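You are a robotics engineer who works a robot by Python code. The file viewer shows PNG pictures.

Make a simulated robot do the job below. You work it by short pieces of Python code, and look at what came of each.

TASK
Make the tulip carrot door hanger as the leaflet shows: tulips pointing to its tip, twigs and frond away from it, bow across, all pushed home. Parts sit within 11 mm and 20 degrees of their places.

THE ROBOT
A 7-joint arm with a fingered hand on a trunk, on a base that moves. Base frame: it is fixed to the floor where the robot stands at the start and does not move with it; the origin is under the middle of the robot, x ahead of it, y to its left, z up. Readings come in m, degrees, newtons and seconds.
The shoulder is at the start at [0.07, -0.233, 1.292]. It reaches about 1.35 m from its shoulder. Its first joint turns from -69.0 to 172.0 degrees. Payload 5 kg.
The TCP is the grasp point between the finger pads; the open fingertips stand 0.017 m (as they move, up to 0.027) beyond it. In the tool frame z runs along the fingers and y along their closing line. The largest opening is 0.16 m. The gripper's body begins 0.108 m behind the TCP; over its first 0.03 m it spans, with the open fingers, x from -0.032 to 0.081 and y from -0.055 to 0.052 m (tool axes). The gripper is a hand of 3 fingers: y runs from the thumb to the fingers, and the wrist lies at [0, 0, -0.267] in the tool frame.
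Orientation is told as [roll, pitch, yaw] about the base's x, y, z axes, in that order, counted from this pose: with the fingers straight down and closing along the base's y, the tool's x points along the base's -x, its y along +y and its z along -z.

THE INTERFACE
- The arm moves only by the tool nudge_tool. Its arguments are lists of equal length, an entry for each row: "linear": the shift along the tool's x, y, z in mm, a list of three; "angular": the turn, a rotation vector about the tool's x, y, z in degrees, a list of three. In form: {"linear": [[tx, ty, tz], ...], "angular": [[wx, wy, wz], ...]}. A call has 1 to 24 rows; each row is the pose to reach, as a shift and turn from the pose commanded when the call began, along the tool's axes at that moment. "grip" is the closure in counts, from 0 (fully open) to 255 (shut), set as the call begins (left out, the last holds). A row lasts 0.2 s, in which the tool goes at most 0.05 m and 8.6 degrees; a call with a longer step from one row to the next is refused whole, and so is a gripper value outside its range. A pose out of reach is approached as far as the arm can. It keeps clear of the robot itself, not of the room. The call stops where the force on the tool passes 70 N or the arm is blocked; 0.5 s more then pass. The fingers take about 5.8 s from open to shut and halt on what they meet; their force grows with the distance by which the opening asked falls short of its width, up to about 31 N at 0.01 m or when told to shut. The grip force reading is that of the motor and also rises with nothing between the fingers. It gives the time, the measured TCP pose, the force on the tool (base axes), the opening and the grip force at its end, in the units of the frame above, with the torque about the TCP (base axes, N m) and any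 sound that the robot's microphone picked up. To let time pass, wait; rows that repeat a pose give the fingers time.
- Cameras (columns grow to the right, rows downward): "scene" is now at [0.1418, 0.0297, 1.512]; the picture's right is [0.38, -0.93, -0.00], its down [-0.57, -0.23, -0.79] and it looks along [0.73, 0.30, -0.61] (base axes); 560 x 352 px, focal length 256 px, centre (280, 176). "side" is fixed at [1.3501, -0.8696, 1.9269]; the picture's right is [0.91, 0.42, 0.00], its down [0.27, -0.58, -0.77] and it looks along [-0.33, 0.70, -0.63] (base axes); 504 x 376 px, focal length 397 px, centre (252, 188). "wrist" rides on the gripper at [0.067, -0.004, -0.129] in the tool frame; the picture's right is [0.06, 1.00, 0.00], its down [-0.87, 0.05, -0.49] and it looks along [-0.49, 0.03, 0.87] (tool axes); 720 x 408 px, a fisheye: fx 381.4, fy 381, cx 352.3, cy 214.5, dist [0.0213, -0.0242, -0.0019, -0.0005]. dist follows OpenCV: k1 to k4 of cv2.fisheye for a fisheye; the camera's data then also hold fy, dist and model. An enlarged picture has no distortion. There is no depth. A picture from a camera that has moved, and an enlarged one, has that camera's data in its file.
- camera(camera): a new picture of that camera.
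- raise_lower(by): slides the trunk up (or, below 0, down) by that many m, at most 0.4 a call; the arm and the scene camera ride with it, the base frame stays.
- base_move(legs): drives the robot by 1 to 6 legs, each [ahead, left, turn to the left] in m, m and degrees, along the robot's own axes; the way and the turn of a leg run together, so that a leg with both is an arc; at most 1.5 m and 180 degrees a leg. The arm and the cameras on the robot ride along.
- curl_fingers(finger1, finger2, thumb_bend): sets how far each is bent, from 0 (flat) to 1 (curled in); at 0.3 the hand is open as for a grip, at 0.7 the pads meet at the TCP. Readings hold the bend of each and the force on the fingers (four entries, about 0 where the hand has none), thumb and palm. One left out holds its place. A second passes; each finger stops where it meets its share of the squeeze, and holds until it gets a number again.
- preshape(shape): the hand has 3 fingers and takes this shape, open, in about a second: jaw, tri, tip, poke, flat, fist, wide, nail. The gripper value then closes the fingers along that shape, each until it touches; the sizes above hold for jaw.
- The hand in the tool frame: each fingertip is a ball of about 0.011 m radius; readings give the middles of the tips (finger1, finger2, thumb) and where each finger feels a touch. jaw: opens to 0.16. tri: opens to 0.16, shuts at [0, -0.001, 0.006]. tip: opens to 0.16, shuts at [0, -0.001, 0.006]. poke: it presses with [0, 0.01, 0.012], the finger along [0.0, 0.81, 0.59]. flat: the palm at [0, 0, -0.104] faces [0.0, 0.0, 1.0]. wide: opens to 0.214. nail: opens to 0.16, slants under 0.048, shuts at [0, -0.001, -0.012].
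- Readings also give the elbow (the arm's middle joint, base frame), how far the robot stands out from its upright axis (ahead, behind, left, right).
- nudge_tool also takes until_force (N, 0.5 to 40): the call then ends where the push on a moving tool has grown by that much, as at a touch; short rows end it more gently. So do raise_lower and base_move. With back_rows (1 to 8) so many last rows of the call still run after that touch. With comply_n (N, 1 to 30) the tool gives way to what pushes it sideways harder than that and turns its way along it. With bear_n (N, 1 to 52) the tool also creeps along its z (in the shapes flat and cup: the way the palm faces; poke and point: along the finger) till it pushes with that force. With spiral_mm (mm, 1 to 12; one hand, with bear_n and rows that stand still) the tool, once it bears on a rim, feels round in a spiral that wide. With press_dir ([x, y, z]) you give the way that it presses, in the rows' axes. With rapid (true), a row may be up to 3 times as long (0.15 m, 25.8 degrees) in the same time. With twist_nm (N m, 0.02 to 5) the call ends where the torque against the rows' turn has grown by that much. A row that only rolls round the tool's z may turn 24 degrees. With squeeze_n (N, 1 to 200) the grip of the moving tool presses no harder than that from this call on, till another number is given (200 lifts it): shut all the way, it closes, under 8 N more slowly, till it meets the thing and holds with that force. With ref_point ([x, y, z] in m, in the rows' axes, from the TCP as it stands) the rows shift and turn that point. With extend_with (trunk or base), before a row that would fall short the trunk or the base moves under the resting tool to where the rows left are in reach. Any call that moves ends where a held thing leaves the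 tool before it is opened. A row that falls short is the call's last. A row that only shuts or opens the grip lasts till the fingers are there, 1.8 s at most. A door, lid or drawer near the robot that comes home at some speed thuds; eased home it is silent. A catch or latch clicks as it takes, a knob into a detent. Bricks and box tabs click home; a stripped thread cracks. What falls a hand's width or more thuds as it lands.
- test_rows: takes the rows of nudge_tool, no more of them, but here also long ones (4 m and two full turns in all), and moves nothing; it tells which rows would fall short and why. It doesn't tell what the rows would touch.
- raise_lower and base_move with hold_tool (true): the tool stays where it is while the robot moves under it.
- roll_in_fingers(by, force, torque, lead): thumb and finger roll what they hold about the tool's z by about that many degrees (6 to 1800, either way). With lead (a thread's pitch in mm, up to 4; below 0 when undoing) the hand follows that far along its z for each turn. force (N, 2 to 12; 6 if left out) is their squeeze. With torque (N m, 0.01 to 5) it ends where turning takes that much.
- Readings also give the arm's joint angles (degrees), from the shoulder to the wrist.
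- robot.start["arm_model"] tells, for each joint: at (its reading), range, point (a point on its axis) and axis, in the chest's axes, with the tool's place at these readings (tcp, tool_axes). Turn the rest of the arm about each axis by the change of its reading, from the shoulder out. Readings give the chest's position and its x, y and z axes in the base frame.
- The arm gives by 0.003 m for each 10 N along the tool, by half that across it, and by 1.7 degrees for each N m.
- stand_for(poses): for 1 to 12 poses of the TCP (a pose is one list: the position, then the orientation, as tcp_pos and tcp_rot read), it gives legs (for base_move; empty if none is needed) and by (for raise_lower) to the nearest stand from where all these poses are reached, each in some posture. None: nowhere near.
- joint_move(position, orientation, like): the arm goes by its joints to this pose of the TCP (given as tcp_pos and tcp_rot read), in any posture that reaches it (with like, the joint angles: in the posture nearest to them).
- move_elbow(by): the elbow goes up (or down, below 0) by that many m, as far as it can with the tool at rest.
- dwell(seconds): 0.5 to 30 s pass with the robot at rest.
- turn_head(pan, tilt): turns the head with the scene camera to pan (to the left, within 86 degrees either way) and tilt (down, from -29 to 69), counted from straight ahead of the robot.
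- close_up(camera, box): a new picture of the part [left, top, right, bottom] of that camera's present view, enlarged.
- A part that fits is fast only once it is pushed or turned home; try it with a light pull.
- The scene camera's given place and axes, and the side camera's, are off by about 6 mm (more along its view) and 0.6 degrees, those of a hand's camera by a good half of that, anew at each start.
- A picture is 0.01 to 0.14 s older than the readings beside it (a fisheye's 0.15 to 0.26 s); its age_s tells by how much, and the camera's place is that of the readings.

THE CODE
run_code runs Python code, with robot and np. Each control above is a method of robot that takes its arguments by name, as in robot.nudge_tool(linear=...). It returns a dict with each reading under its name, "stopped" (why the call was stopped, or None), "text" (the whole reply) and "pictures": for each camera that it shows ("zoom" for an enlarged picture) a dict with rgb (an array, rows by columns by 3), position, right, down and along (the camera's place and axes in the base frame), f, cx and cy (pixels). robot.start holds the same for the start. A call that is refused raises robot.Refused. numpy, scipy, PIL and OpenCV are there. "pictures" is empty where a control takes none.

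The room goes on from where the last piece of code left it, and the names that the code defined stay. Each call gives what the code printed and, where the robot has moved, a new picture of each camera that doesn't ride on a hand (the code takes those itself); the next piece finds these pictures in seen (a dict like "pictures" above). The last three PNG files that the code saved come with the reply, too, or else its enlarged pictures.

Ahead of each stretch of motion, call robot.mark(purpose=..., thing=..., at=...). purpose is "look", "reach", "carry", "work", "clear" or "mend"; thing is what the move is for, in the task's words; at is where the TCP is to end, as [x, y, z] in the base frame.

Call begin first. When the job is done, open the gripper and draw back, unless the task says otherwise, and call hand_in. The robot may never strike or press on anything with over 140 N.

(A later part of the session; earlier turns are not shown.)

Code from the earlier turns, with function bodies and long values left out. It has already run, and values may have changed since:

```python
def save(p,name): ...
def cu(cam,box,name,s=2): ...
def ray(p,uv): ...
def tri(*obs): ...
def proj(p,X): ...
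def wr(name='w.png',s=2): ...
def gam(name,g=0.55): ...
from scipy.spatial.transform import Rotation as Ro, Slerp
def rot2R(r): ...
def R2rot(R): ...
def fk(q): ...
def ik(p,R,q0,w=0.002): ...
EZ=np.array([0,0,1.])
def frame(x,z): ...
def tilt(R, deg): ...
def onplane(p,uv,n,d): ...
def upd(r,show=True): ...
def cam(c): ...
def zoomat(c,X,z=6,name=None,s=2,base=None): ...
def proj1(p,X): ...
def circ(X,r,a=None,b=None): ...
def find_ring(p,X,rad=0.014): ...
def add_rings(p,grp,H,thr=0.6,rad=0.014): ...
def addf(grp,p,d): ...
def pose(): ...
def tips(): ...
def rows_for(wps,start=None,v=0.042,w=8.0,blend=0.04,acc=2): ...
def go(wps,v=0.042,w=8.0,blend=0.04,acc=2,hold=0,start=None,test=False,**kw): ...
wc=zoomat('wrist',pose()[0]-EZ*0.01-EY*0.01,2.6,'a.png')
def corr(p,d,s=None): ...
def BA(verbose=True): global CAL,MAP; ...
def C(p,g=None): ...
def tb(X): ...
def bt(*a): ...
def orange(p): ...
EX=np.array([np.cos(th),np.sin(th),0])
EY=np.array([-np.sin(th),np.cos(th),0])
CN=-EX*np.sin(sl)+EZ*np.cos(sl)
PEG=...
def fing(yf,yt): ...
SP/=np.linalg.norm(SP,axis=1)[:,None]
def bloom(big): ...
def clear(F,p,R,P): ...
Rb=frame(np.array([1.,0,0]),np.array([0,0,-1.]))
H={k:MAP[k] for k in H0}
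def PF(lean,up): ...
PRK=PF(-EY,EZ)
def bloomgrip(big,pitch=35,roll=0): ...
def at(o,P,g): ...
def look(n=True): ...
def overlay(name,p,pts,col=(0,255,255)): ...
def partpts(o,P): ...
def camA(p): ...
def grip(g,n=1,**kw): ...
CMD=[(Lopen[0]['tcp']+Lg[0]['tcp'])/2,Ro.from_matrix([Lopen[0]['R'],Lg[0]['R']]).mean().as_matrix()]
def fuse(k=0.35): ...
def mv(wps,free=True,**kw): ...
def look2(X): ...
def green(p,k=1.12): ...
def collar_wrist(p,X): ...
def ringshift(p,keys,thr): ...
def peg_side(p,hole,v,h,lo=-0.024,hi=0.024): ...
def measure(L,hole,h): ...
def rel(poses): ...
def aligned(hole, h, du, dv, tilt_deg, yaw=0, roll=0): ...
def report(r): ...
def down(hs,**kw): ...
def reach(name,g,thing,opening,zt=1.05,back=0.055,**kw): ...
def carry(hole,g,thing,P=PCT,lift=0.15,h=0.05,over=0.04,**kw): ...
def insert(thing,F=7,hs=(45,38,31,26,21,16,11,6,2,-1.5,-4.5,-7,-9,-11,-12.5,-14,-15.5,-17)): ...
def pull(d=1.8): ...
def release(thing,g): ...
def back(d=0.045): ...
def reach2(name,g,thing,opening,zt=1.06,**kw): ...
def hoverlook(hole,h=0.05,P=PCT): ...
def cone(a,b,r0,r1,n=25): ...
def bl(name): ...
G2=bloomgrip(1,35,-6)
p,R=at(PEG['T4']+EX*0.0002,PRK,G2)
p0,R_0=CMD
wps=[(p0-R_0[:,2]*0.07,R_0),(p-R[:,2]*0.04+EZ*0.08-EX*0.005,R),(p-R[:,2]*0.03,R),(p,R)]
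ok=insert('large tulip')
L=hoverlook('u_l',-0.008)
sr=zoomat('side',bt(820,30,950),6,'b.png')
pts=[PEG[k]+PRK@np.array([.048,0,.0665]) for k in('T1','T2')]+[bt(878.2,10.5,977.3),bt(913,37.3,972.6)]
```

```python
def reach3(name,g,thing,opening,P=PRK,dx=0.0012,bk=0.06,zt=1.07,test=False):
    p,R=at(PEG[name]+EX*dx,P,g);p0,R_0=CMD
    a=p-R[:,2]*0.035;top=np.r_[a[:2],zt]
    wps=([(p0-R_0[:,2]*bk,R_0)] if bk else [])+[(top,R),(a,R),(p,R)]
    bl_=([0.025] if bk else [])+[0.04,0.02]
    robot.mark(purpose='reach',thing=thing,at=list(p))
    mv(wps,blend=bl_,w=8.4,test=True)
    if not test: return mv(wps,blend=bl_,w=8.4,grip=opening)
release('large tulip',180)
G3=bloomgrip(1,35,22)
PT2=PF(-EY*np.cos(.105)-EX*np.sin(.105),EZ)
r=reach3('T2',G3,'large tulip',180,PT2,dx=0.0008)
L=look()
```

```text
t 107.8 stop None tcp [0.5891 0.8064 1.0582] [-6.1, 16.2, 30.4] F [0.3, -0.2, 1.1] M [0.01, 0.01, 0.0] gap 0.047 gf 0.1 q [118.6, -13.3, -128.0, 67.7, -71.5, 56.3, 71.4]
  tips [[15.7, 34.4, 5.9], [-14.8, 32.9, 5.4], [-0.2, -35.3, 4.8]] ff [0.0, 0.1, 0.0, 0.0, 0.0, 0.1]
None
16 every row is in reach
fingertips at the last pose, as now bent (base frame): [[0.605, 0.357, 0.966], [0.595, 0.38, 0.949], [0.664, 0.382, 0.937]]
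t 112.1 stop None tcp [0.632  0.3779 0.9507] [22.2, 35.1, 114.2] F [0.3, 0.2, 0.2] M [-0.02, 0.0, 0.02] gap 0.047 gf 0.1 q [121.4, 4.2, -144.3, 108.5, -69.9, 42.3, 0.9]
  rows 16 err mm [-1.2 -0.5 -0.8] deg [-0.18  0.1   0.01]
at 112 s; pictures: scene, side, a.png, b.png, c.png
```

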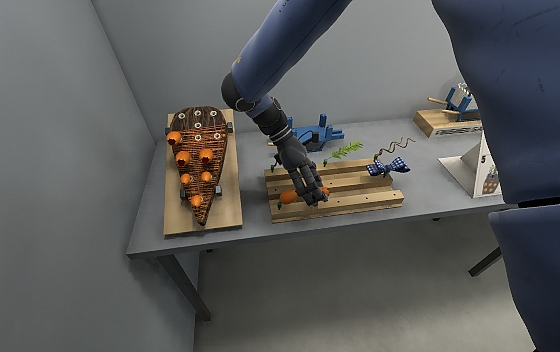

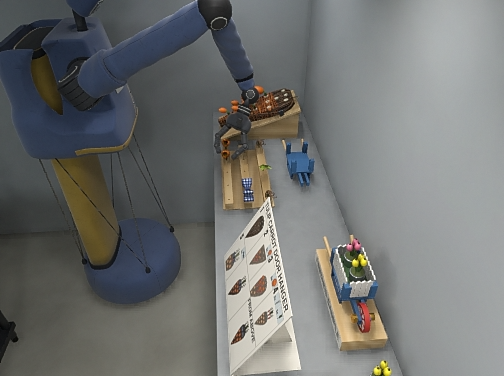

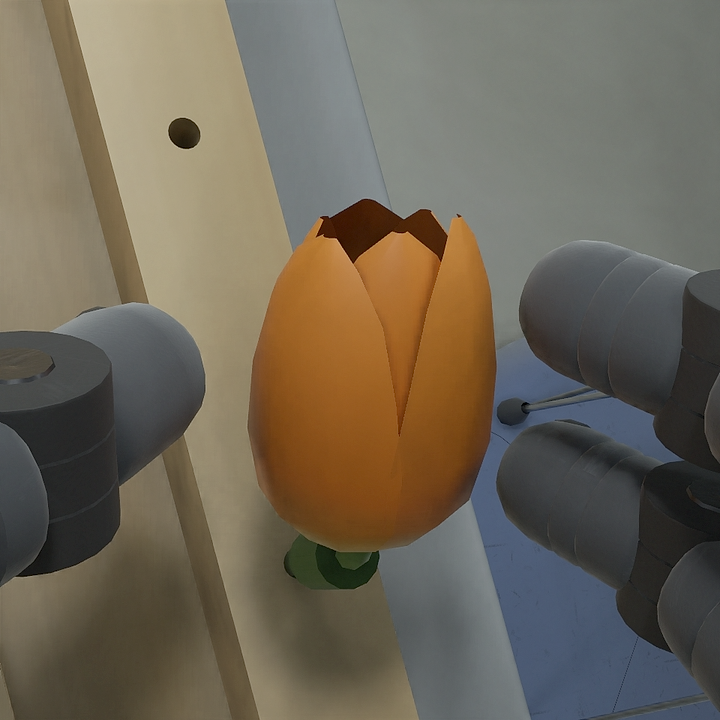

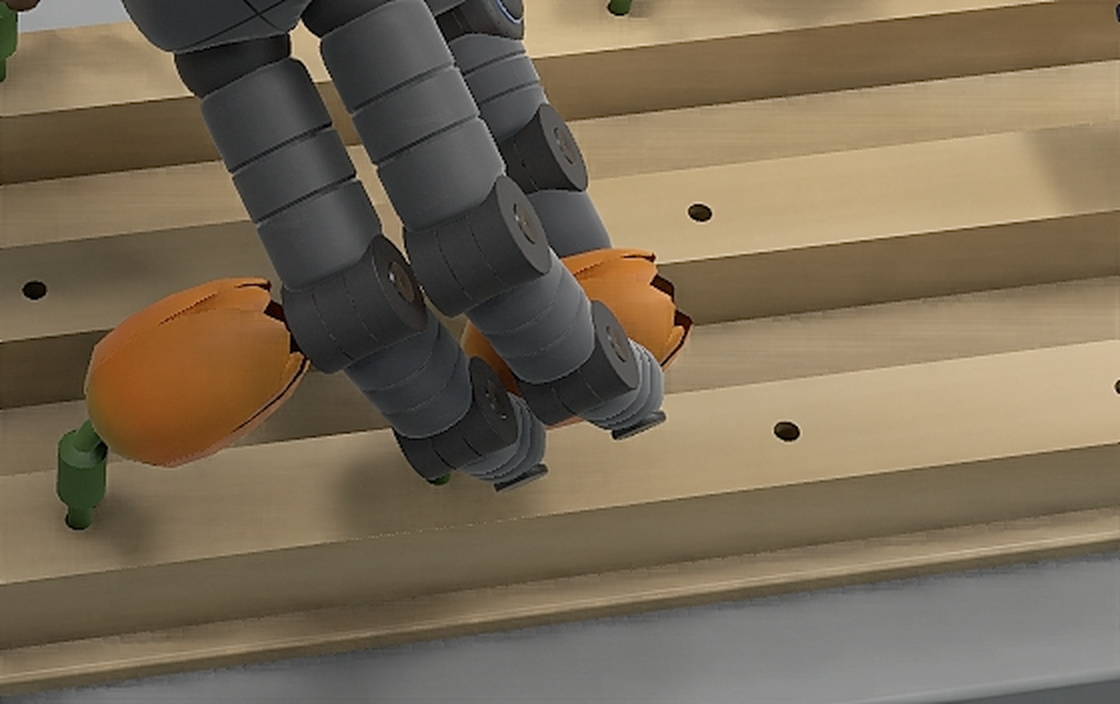

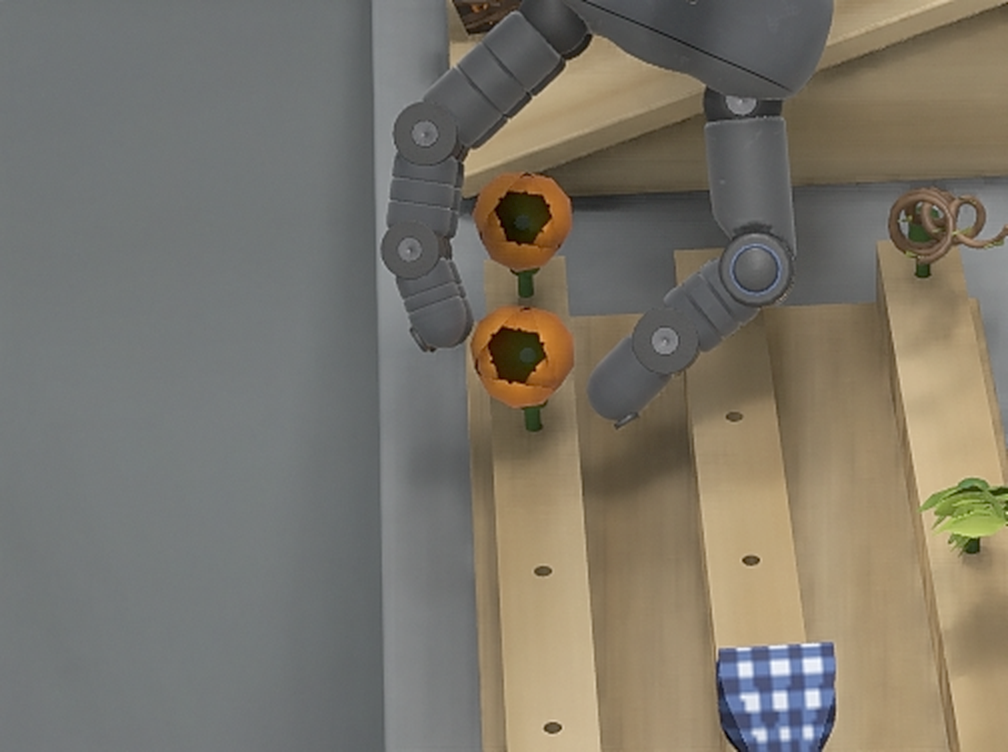

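```python
r=grip(255,squeeze_n=20)
carry('u_c',G3,'large tulip',lift=0.19,over=0.055,test=True)
r=carry('u_c',G3,'large tulip',lift=0.19,over=0.055)
L=hoverlook('u_c');c,k,t=measure(L,'u_c',0.05)
b=zoomat('wrist',H['u_c']+CN*0.04,5,'b.png',s=1);gam('b.png',.75)
d,n=ringshift(b,['u_c','bow'],0.3);print(d,n)
overlay('b.png',dict(b,cx=b['cx']+d[0],cy=b['cy']+d[1]),H['u_c']+np.outer(np.arange(0,.08,.005),CN))
```

```text
t 113.6 stop None tcp [0.632  0.3779 0.951 ] [22.3, 35.2, 114.2] F [-0.4, 0.9, 0.5] M [-0.04, 0.01, 0.0] gap 0.0315 gf 19.9 q [121.4, 4.2, -144.3, 108.5, -69.9, 42.4, 0.8]
  tips [[14.8, 25.0, 6.0], [-15.5, 26.5, 5.3], [-0.5, -26.5, 4.0]] ff [8.3, 8.5, 0.0, 0.1, 16.6, 0.0]
18 every row is in reach
fingertips at the last pose, as now bent (base frame): [[0.578, 0.758, 1.117], [0.603, 0.774, 1.109], [0.611, 0.722, 1.096]]
t 117.8 stop None tcp [0.6032 0.7429 1.1109] [22.0, 15.0, 30.1] F [-0.3, 0.1, -0.6] M [0.0, 0.05, 0.03] gap 0.0311 gf 20.4 q [110.5, 17.3, -103.5, 90.5, -61.8, 38.4, 85.0]
  rows 18 err mm [-0.4 -0.   2.6] deg [-0.02 -0.03  0.07]
[7.9, 8.8, 0.0, 0.1, 16.8, 0.0] [[0.0148, 0.025, 0.006], [-0.0155, 0.0265, 0.0053], [-0.0005, -0.0265, 0.004]] None
wrist: collar px [346.4 552.1] 0.39 ring off [-1.4  0.8 -0. ] 4 collar [-0.2 -0.9  0. ]
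side ring (array([-0.065 , -0.2332]), 8)
side: u [0.7 1.6 2.7 2.7 3.  3.1 2.8 1.3 0.6 0.4 0.5 0.4] tilt -2.3 u top/tip [0.5 2.6] tip h 25.1
[  4.274  -13.8804] 1
at 118 s; pictures: scene, side, a.png, c.png, b.png
```

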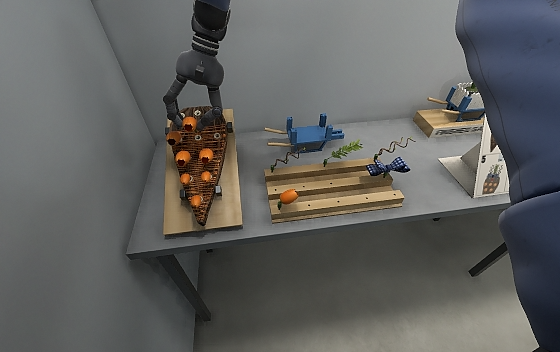

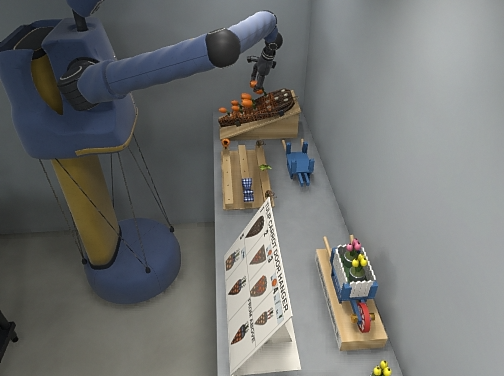

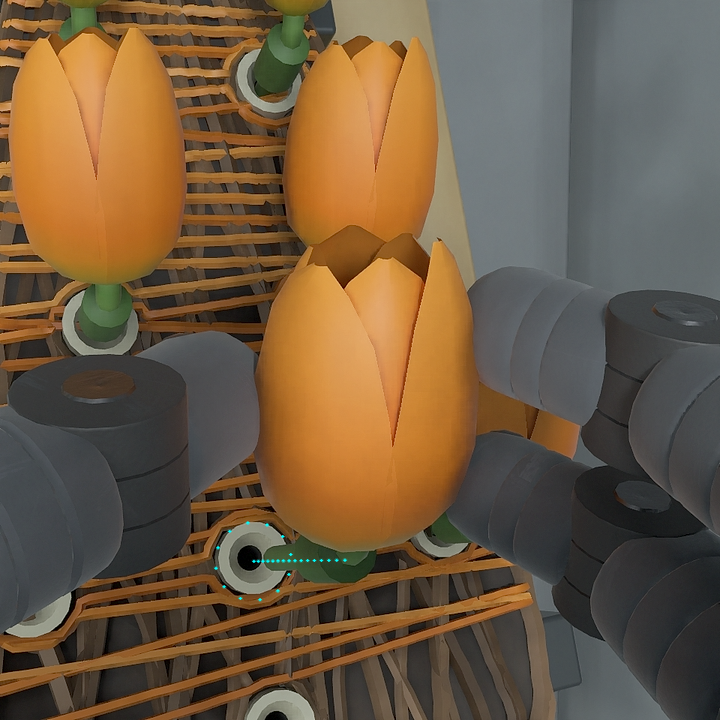

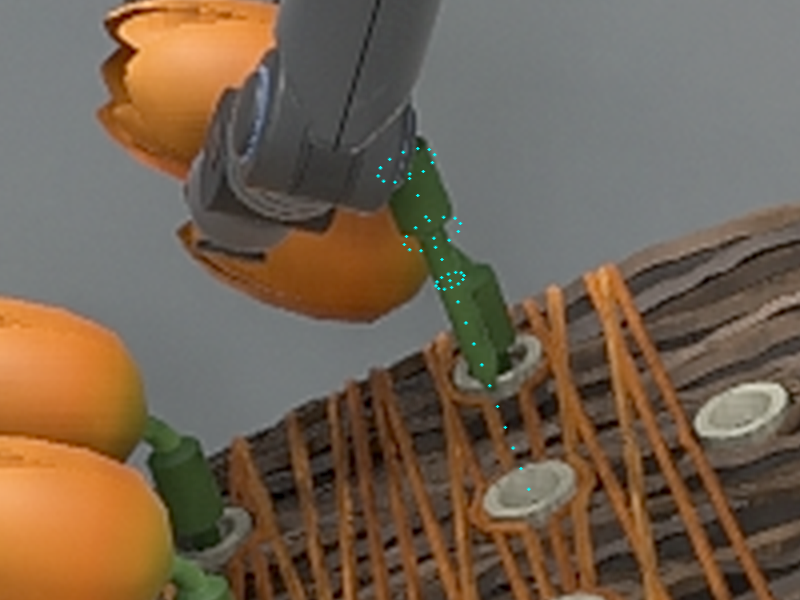

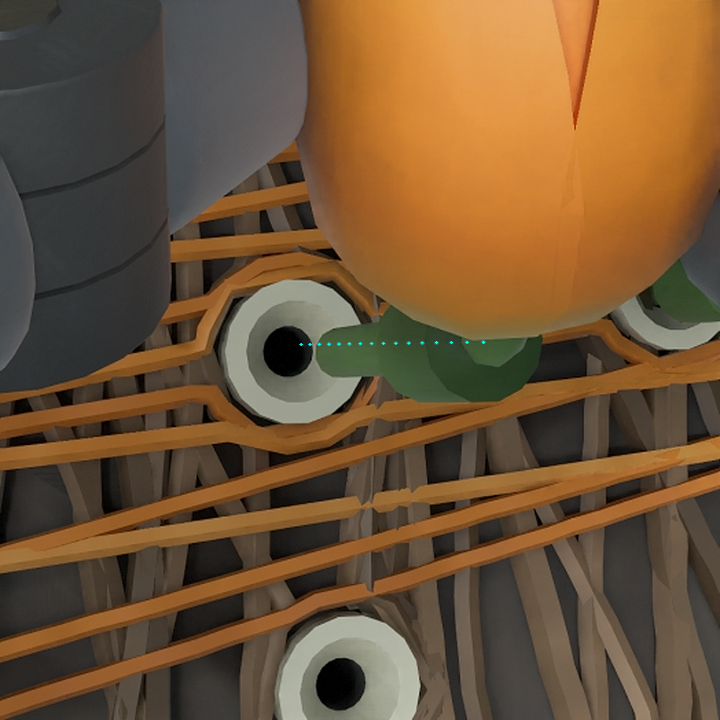

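```python
SEAT=aligned('u_c',0.05,0.0,-0.0008,-0.3,roll=2.0)
ok=insert('large tulip',hs=(45,38,31,26,21,16,11,6,2,-1.5,-4.5,-7,-9.5,-12,-14,-15.5,-17,-18.5,-20));print(ok)
L=hoverlook('u_c',-0.008)
b=zoomat('scene',H['u_c']+CN*0.05+EY*0.02,6,'b.png');gam('b.png',.75)
```

```text
t 121.6 stop stopped in row 16: the force on the tool changed by as much as was asked; the commanded pose now lies on the row's line, as far along as the tool got tcp [0.6213 0.7541 1.0534] [23.9, 15.5, 31.1] F [-0.2, -0.8, 2.0] M [0.0, 0.03, -0.02] gap 0.0316 gf 19.8 q [105.9, 17.1, -104.7, 87.8, -59.6, 36.4, 81.4]
  uvh [ 0.5  0.8 -9.6] F uvn [ 0.1 -0.6  2.1] ff [8.7, 10.6, 0.0, 0.0, 18.0, 0.0] {'heard': 'snap', 'stopped in row 16': "the force on the tool changed by as much as was asked; the commanded pose now lies on the row's line, as far along as the tool got"}
t 122.3 stop None tcp [0.6211 0.7541 1.0538] [23.9, 15.4, 31.0] F [3.7, 1.8, -3.3] M [-0.02, -0.01, -0.05] gap 0.0313 gf 19.5 q [106.0, 17.2, -104.5, 88.1, -59.7, 36.1, 81.6]
  uvh [ 0.5  0.9 -9.2] F uvn [ 2.7 -0.2 -3.6] ff [7.3, 10.3, 0.0, 0.0, 18.5, 0.1] {}
True
at 122 s; pictures: scene, side, a.png, c.png, b.png
```

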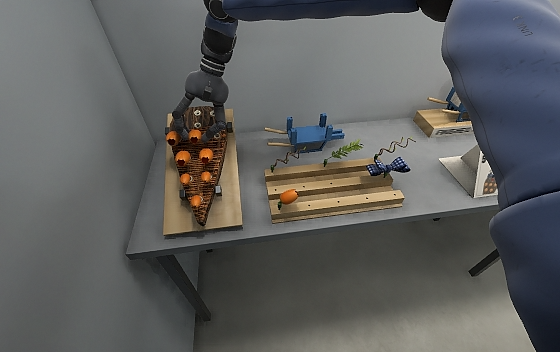

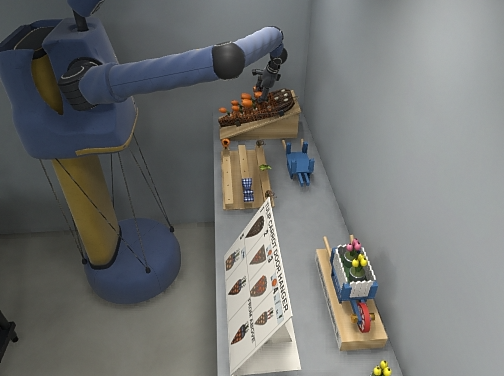

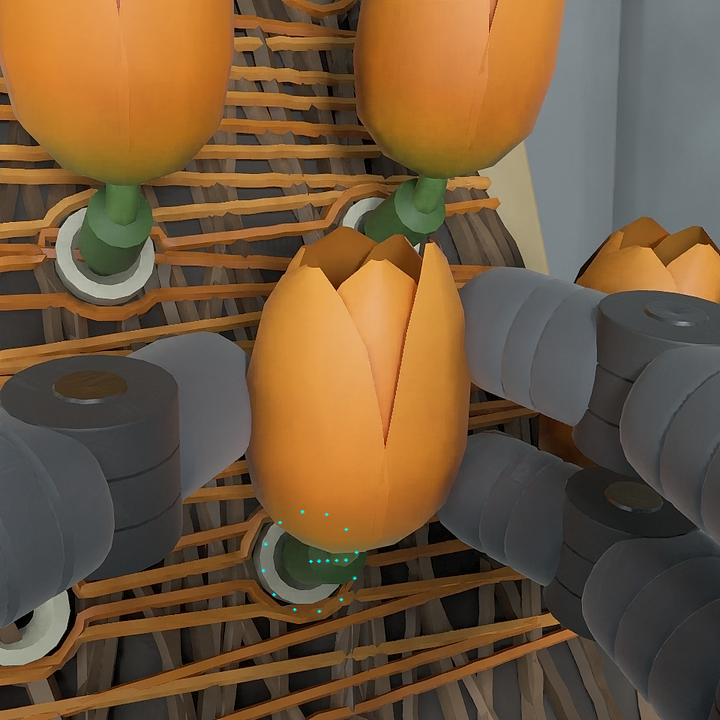

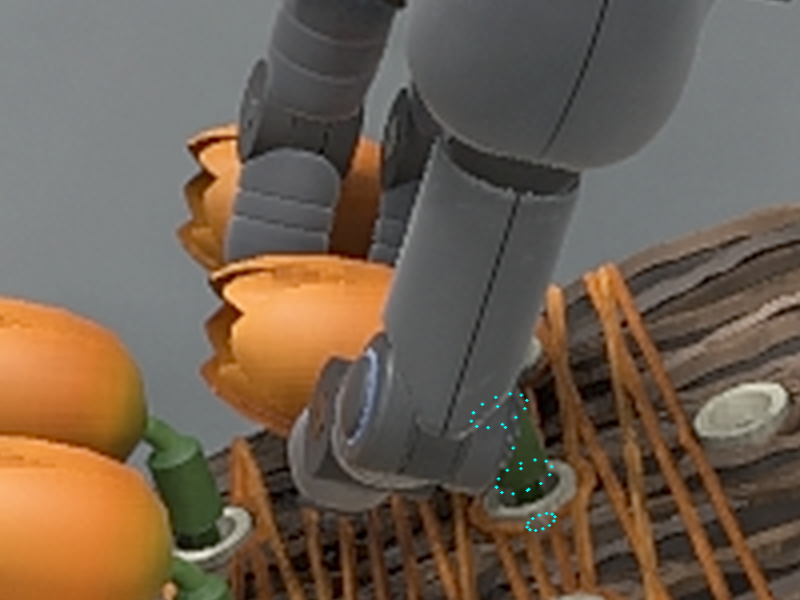

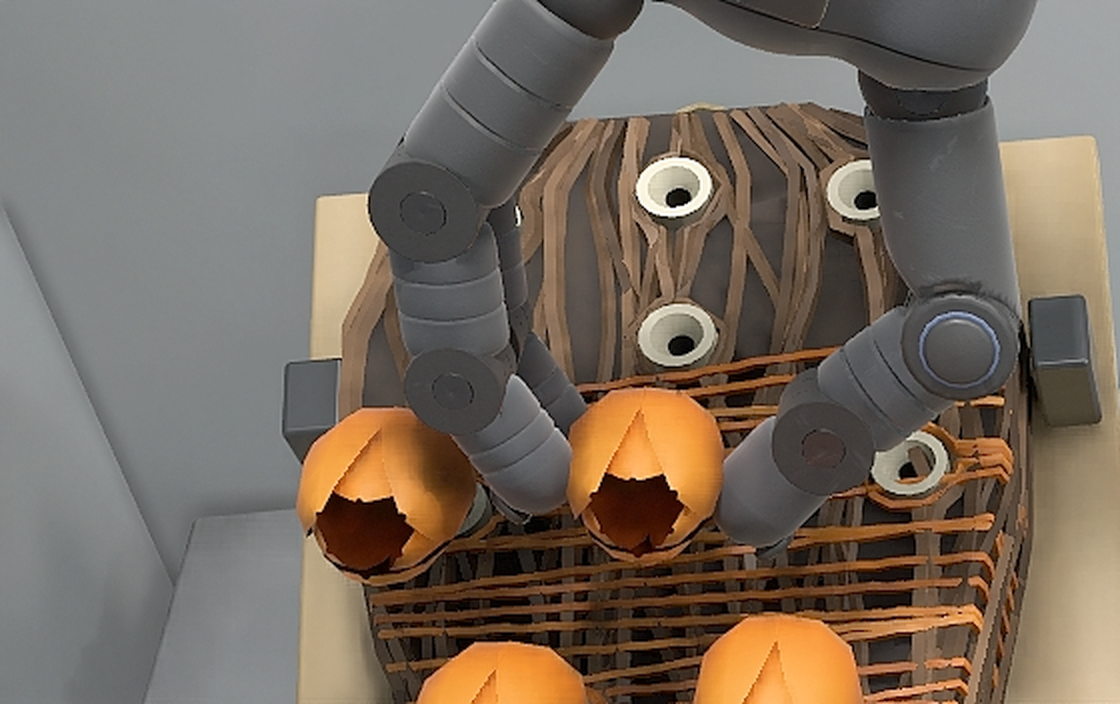

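```python
release('large tulip',188);back()
r=reach3('T1',G3,'large tulip',180,dx=0.0,bk=0.02)
L=look()
```

```text
t 124.5 stop None tcp [0.6213 0.7543 1.0534] [24.0, 15.4, 31.1] F [-0.3, 0.0, -0.8] M [0.01, 0.04, 0.04] gap 0.0423 gf 0.1 q [105.9, 17.2, -104.6, 87.8, -59.7, 36.3, 81.3]
  tips [[14.6, 30.6, 6.0], [-14.9, 32.5, 6.3], [-0.5, -31.6, 3.8]] ff [0.1, 0.0, 0.1, 0.1, 0.1, 0.0]
None
t 125.5 stop None tcp [0.6389 0.7436 1.0958] [24.0, 15.4, 31.1] F [-0.5, 0.0, -0.6] M [0.0, 0.01, 0.0] gap 0.0407 gf 0.0 q [108.5, 18.1, -104.0, 86.5, -62.2, 39.4, 79.6]
  rows 3 err mm [-0.5  0.6  1.5] deg [-0.08  0.01  0.17]
16 every row is in reach
fingertips at the last pose, as now bent (base frame): [[0.567, 0.433, 0.964], [0.554, 0.454, 0.947], [0.619, 0.463, 0.937]]
t 129.2 stop None tcp [0.5904 0.4561 0.9503] [22.1, 35.1, 120.5] F [-0.2, 0.5, 0.7] M [0.01, 0.0, -0.01] gap 0.046 gf 0.1 q [120.8, -3.8, -140.3, 105.4, -70.5, 44.4, 0.4]
  rows 16 err mm [ 0.4 -1.7 -1.2] deg [ 0.08  0.19 -0.21]
at 129 s; pictures: scene, side, a.png, b.png, c.png
```

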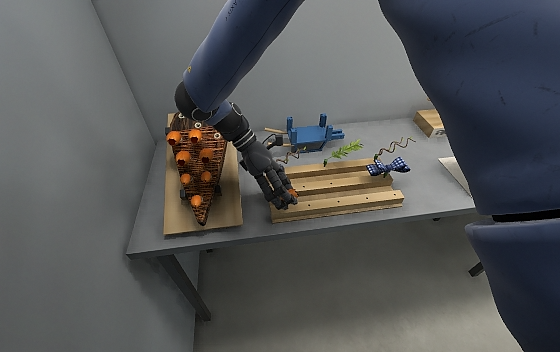

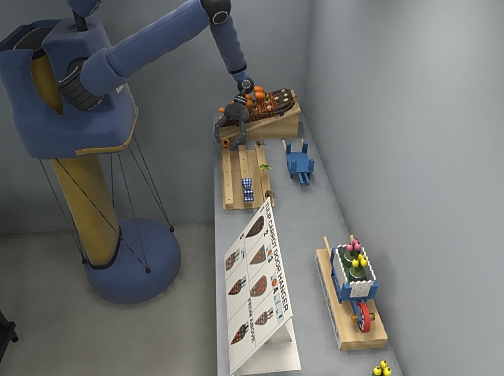

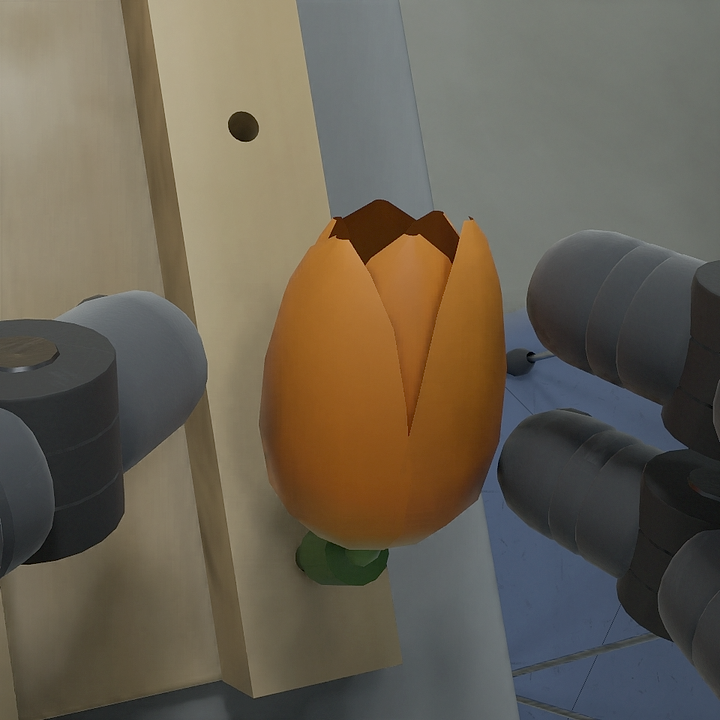

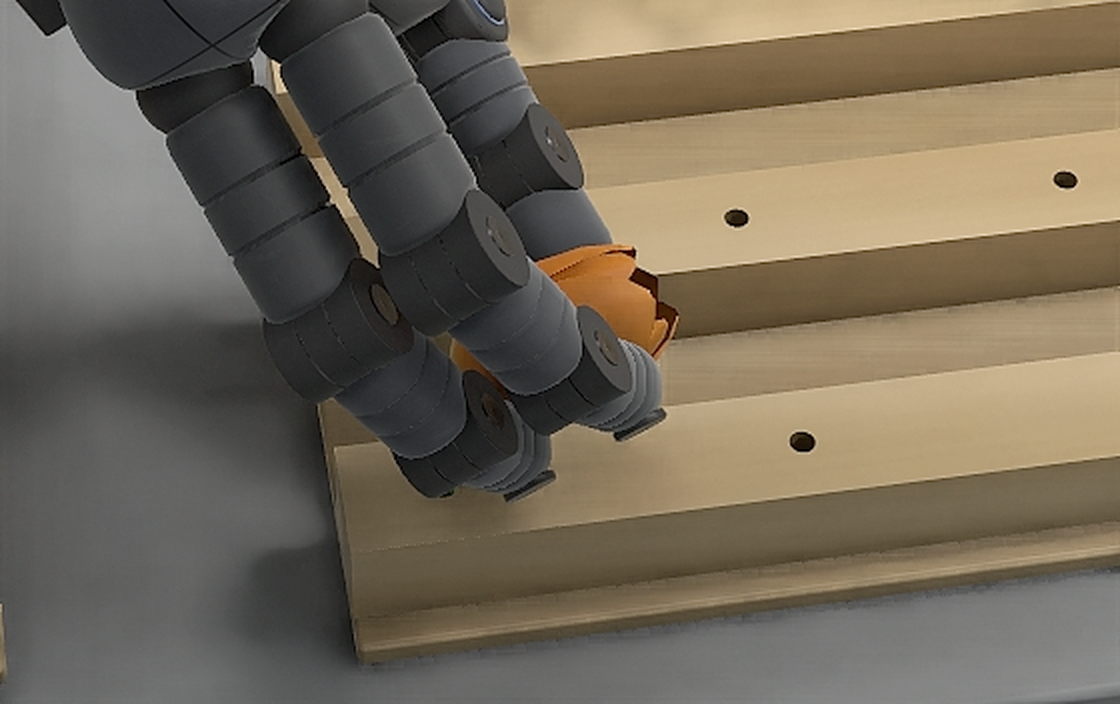

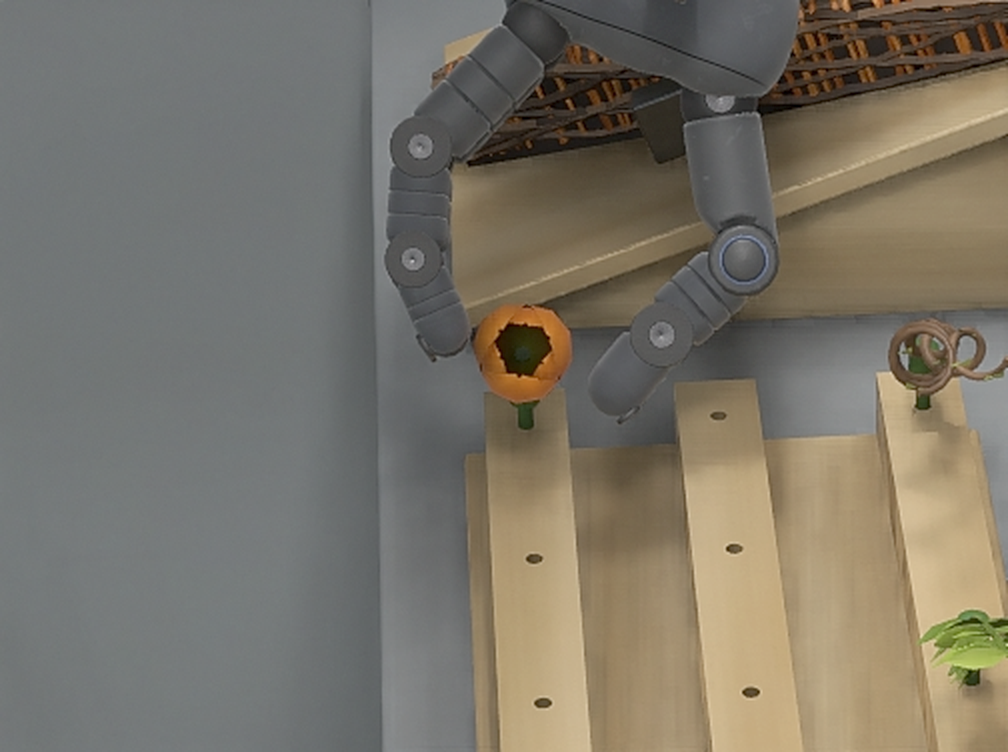

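```python
r=mv([(CMD[0]+CMD[1]@np.array([-0.0025,0.0028,-0.0015]),CMD[1])],acc=0)
r=grip(255,squeeze_n=20)
carry('u_r',G3,'large tulip',lift=0.18,over=0.05,test=True)
r=carry('u_r',G3,'large tulip',lift=0.18,over=0.05)
L=hoverlook('u_r');c,k,t=measure(L,'u_r',0.05)
def axisview(hole,h=0.04,z=5):
    b=zoomat('wrist',H[hole]+CN*h,z,'b.png',s=1);gam('b.png',.75)
    q=C(b);r=find_ring(q,H[hole],0.006);d=r[0]-proj1(q,H[hole]) if r else np.zeros(2);print('ring',d,r)
    overlay('b.png',dict(b,cx=b['cx']+d[0],cy=b['cy']+d[1]),np.r_[H[hole]+np.outer(np.arange(0,.08,.005),CN),circ(H[hole],.0102)[::6]]);return b
b=axisview('u_r')
```

```text
t 129.7 stop None tcp [0.5865 0.4585 0.9514] [22.1, 35.1, 120.5] F [-0.4, -0.4, -0.5] M [0.01, 0.02, 0.02] gap 0.046 gf 0.1 q [120.8, -4.0, -139.9, 105.5, -70.5, 44.5, 0.7]
  rows 1 err mm [ 0.2 -0.5 -0.3] deg [ 0.05  0.12 -0.13]
t 131.1 stop None tcp [0.5866 0.4586 0.9512] [22.2, 35.1, 120.6] F [0.2, 0.4, 0.5] M [0.0, 0.04, -0.01] gap 0.0302 gf 19.9 q [120.8, -4.0, -140.0, 105.5, -70.5, 44.6, 0.6]
  tips [[14.7, 26.0, 5.9], [-15.6, 25.8, 6.0], [0.7, -26.5, 4.9]] ff [8.6, 9.6, 0.1, 0.0, 18.4, 0.1]
18 every row is in reach
fingertips at the last pose, as now bent (base frame): [[0.607, 0.709, 1.117], [0.632, 0.723, 1.109], [0.64, 0.672, 1.095]]
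t 135.3 stop None tcp [0.6323 0.6933 1.1087] [22.3, 15.0, 30.1] F [-0.2, 0.0, 0.3] M [0.0, -0.02, -0.02] gap 0.0302 gf 20.3 q [111.9, 22.4, -105.7, 93.9, -60.9, 39.1, 83.0]
  rows 18 err mm [-0.2  0.3  0.5] deg [-0.32 -0.03  0.07]
[8.6, 9.8, 0.0, 0.0, 18.5, 0.0] [[0.0147, 0.026, 0.0059], [-0.0156, 0.0258, 0.006], [0.0007, -0.0265, 0.0049]] None
wrist: collar px [337.5 549.9] 0.41 ring off [-0.4  0.5  0. ] 6 collar [-2.3 -2.5 -0. ]
side ring (array([-0.0849, -0.102 ]), 9)
side: u [-0.7  0.8  1.5  2.5  2.6  2.4  2.4  1.7  1.6  2.2  2.2  2.3] tilt 2.1 u top/tip [2.9 0.9] tip h 23.8
ring [ 9.3422 -7.9888] (array([303.9449, 348.6018]), np.float64(0.7034253902189098))
at 135 s; pictures: scene, side, a.png, c.png, b.png
```

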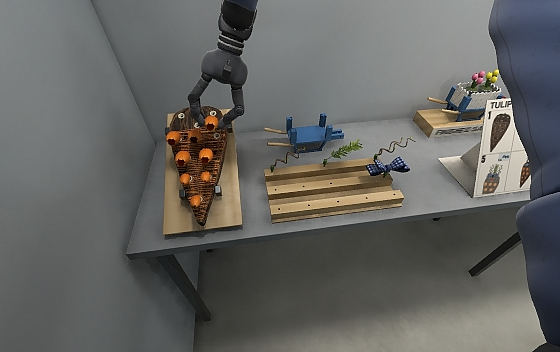

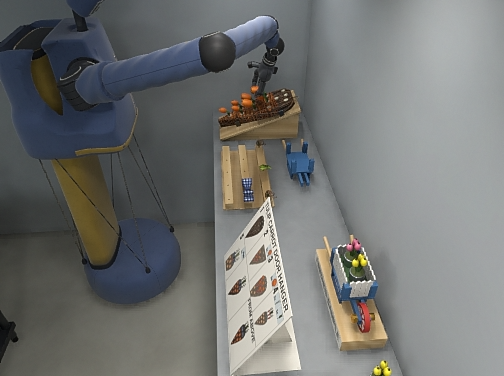

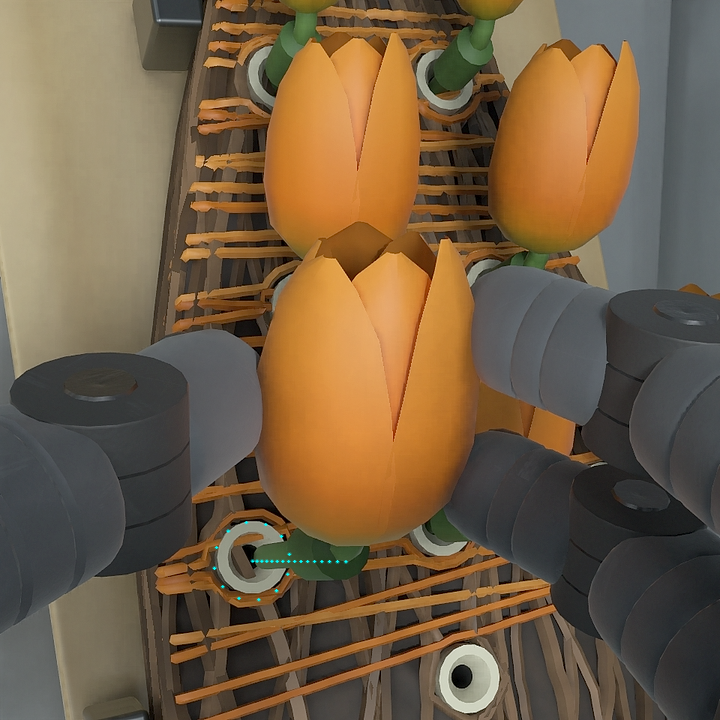

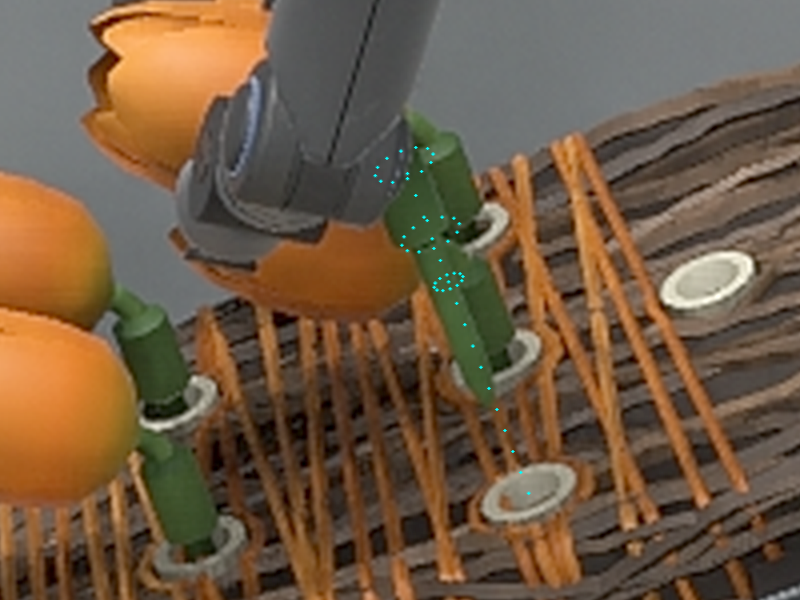

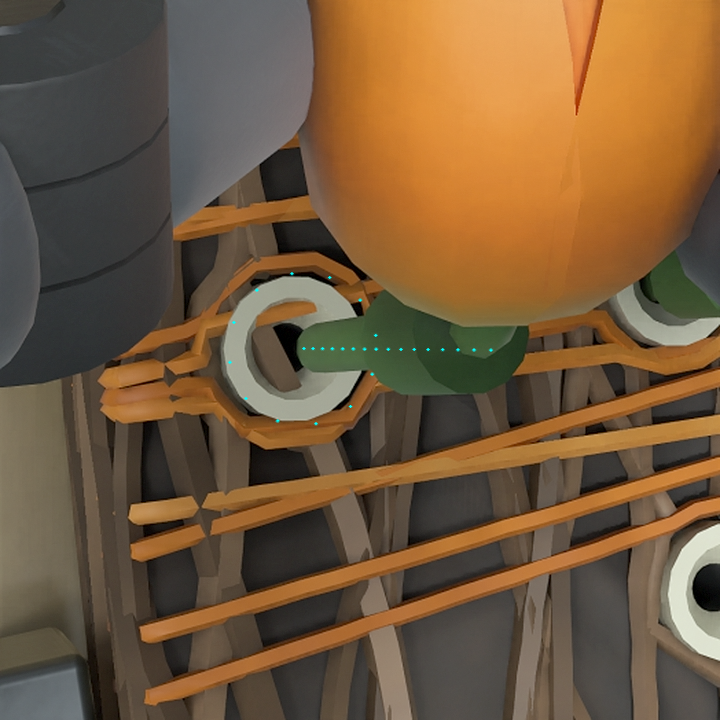

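```python
SEAT=aligned('u_r',0.05,-0.002,-0.0021,-1.5,roll=2.7)
HS=(45,38,31,26,21,16,11,6,2,-1.5,-4.5,-7,-9.5,-12,-14,-15.5,-17,-18.5,-20)
ok=insert('large tulip',hs=HS);print(ok)
L=hoverlook('u_r',-0.008)
b=zoomat('scene',H['u_r']+CN*0.05+EY*0.04,6,'b.png');gam('b.png',.75)
```

```text
t 139.1 stop stopped in row 16: the force on the tool changed by as much as was asked; the commanded pose now lies on the row's line, as far along as the tool got tcp [0.6516 0.7051 1.0555] [24.5, 16.4, 31.7] F [-0.7, -1.2, 3.1] M [-0.06, 0.01, 0.03] gap 0.0302 gf 19.8 q [107.7, 21.6, -107.8, 89.9, -58.4, 39.3, 78.8]
  uvh [ 0.3 -0.1 -7.8] F uvn [-0.1 -0.7  3.3] ff [8.9, 10.3, 0.0, 0.0, 18.6, 0.0] {'heard': 'snap', 'stopped in row 16': "the force on the tool changed by as much as was asked; the commanded pose now lies on the row's line, as far along as the tool got"}
t 139.8 stop None tcp [0.6517 0.7029 1.0561] [24.6, 16.5, 31.7] F [2.2, 0.3, -3.2] M [-0.02, -0.05, 0.03] gap 0.0296 gf 19.8 q [107.8, 21.7, -107.7, 90.1, -58.5, 39.2, 79.0]
  uvh [-0.4 -2.  -6.9] F uvn [-0.9 -0.3 -3.2] ff [7.2, 9.6, 0.1, 0.0, 18.7, 0.1] {}
True
at 140 s; pictures: scene, side, a.png, c.png, b.png
```

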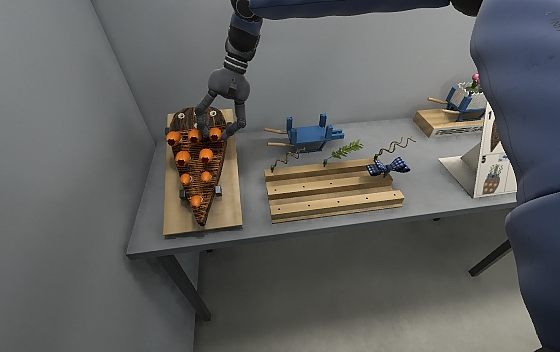

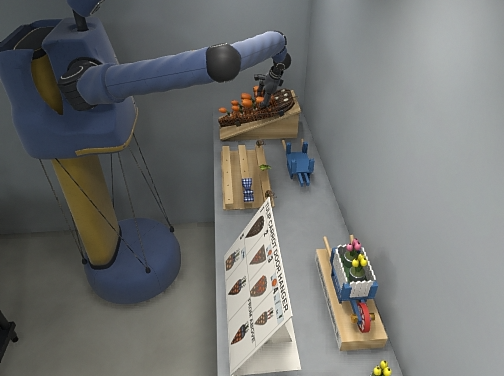

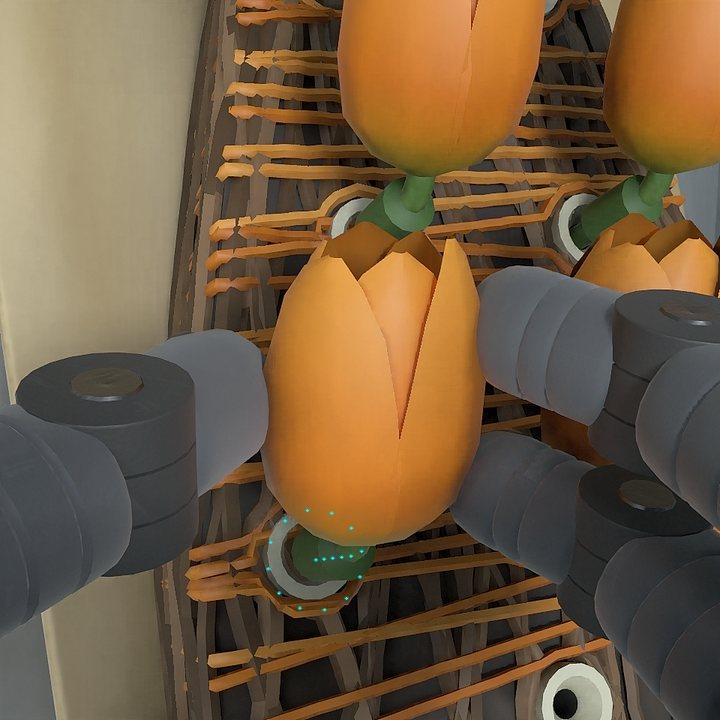

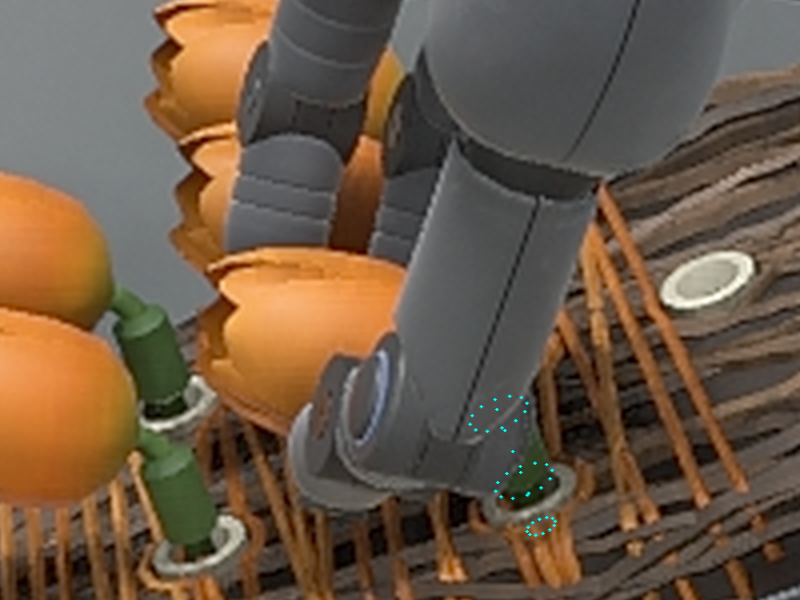

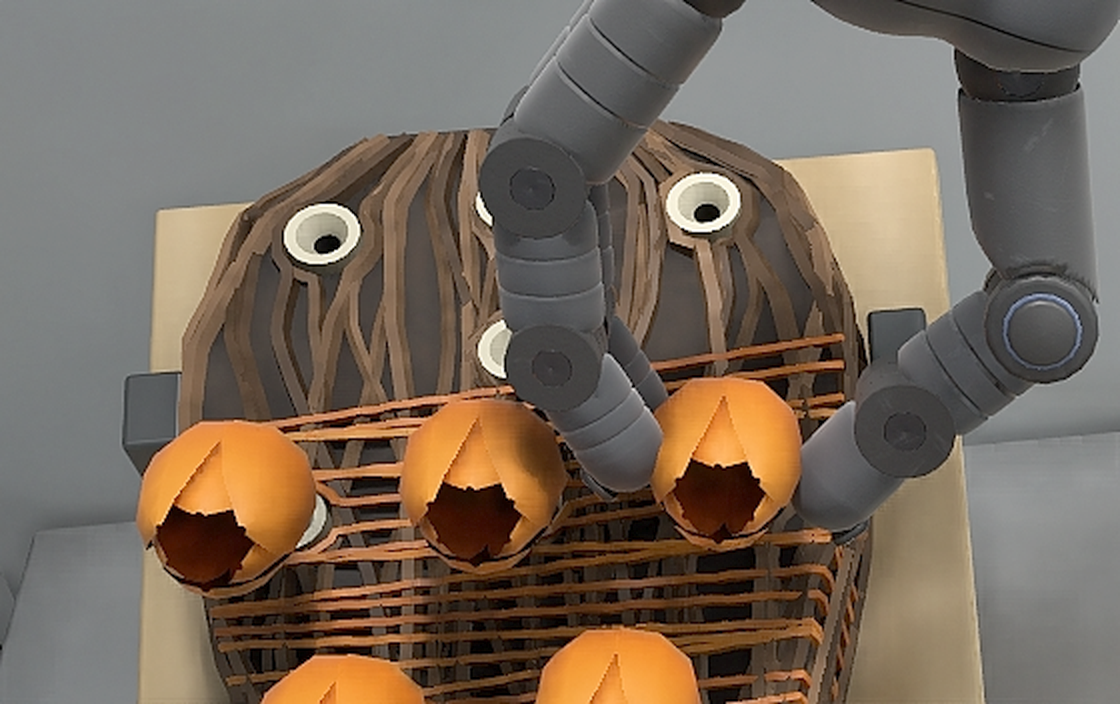

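```python
def pinch(yaw=28,h=21.5):
    R=Ro.from_euler('z',-yaw,degrees=True).as_matrix()@Rb
    return np.array([0,0,h/1000])-R@np.array([.0076,0,.0055]),R
gp=pinch();print(gp[1].T@[1,0,0])
a_=np.linspace(0,6.28,24);COL=np.concatenate([np.c_[6*np.cos(a_),6*np.sin(a_),np.full(24,z)] for z in (11,19,27)])
def tube(a,b,f): return np.concatenate([np.array(a)+(np.array(b)-a)*t+SP[:100]*f(t) for t in np.linspace(0,1,30)])
TWIG=np.r_[COL,tube(np.array((0,0,28.)),(105,0,92),lambda t:np.array([1,1.3,1])*(4+12*min(1,2*t)))]
FROND=np.r_[COL,tube(np.array((0,0,28.)),(112,0,92),lambda t:np.array([6,23,6]) if t>.25 else 2)]
p,R=gp;p=p*1000
for nm,N in [('t_c after t_l',TWIG+[-6,50,0]),('t_r after t_c',FROND+[6,50,0]),('t_c after t_r',TWIG+[-6,-50,0]),('t_l after t_c',FROND+[6,-50,0])]:
    print(nm,clear(fing(13,14),p,R,N),clear(fing(20,21),p,R,N),np.min([clear(fing(20,21),p+[0,0,z],R,N) for z in range(0,60,10)],0))
for nm,N in [('twig',TWIG),('frond',FROND)]: print(nm,clear(fing(13,14),p,R,N[72:]),np.min([clear(fing(24,25),p+[0,0,z],R,N) for z in range(0,60,5)],0))
hbow=zoomat('scene',PEG['BOW']+EZ*0.05,6,'a.png');sbow=zoomat('side',PEG['BOW']+EZ*0.05,6,'b.png')
MP=wc['R'].T@(C(wc)['position']-wc['tcp']);MA=wc['R'].T@camA(C(wc));print(MP)
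```

```text
[ 0.8829 -0.4695  0.    ]
t_c after t_l [47.1 37.7 -3. ] [53.6 44.7 -5.9] [51.9 44.7 -5.9]
t_r after t_c [48.2 43.2 10.9] [54.7 50.2  6.1] [52.4 50.2  6.1]
t_c after t_r [ 2.4 26.8 47. ] [ 1.5 25.9 52.5] [ 1.5 25.9 49.4]
t_l after t_c [ 9.  35.4 48.3] [ 7.7 35.3 51.4] [ 7.7 35.3 47.5]
twig [ 0.6 12.   0. ] [ 8.2 16.   6.1]
frond [ 3.5 14.   3. ] [ 8.2 16.   8.1]
[ 0.0692 -0.0047 -0.1335]
at 140 s; pictures: a.png, b.png
```

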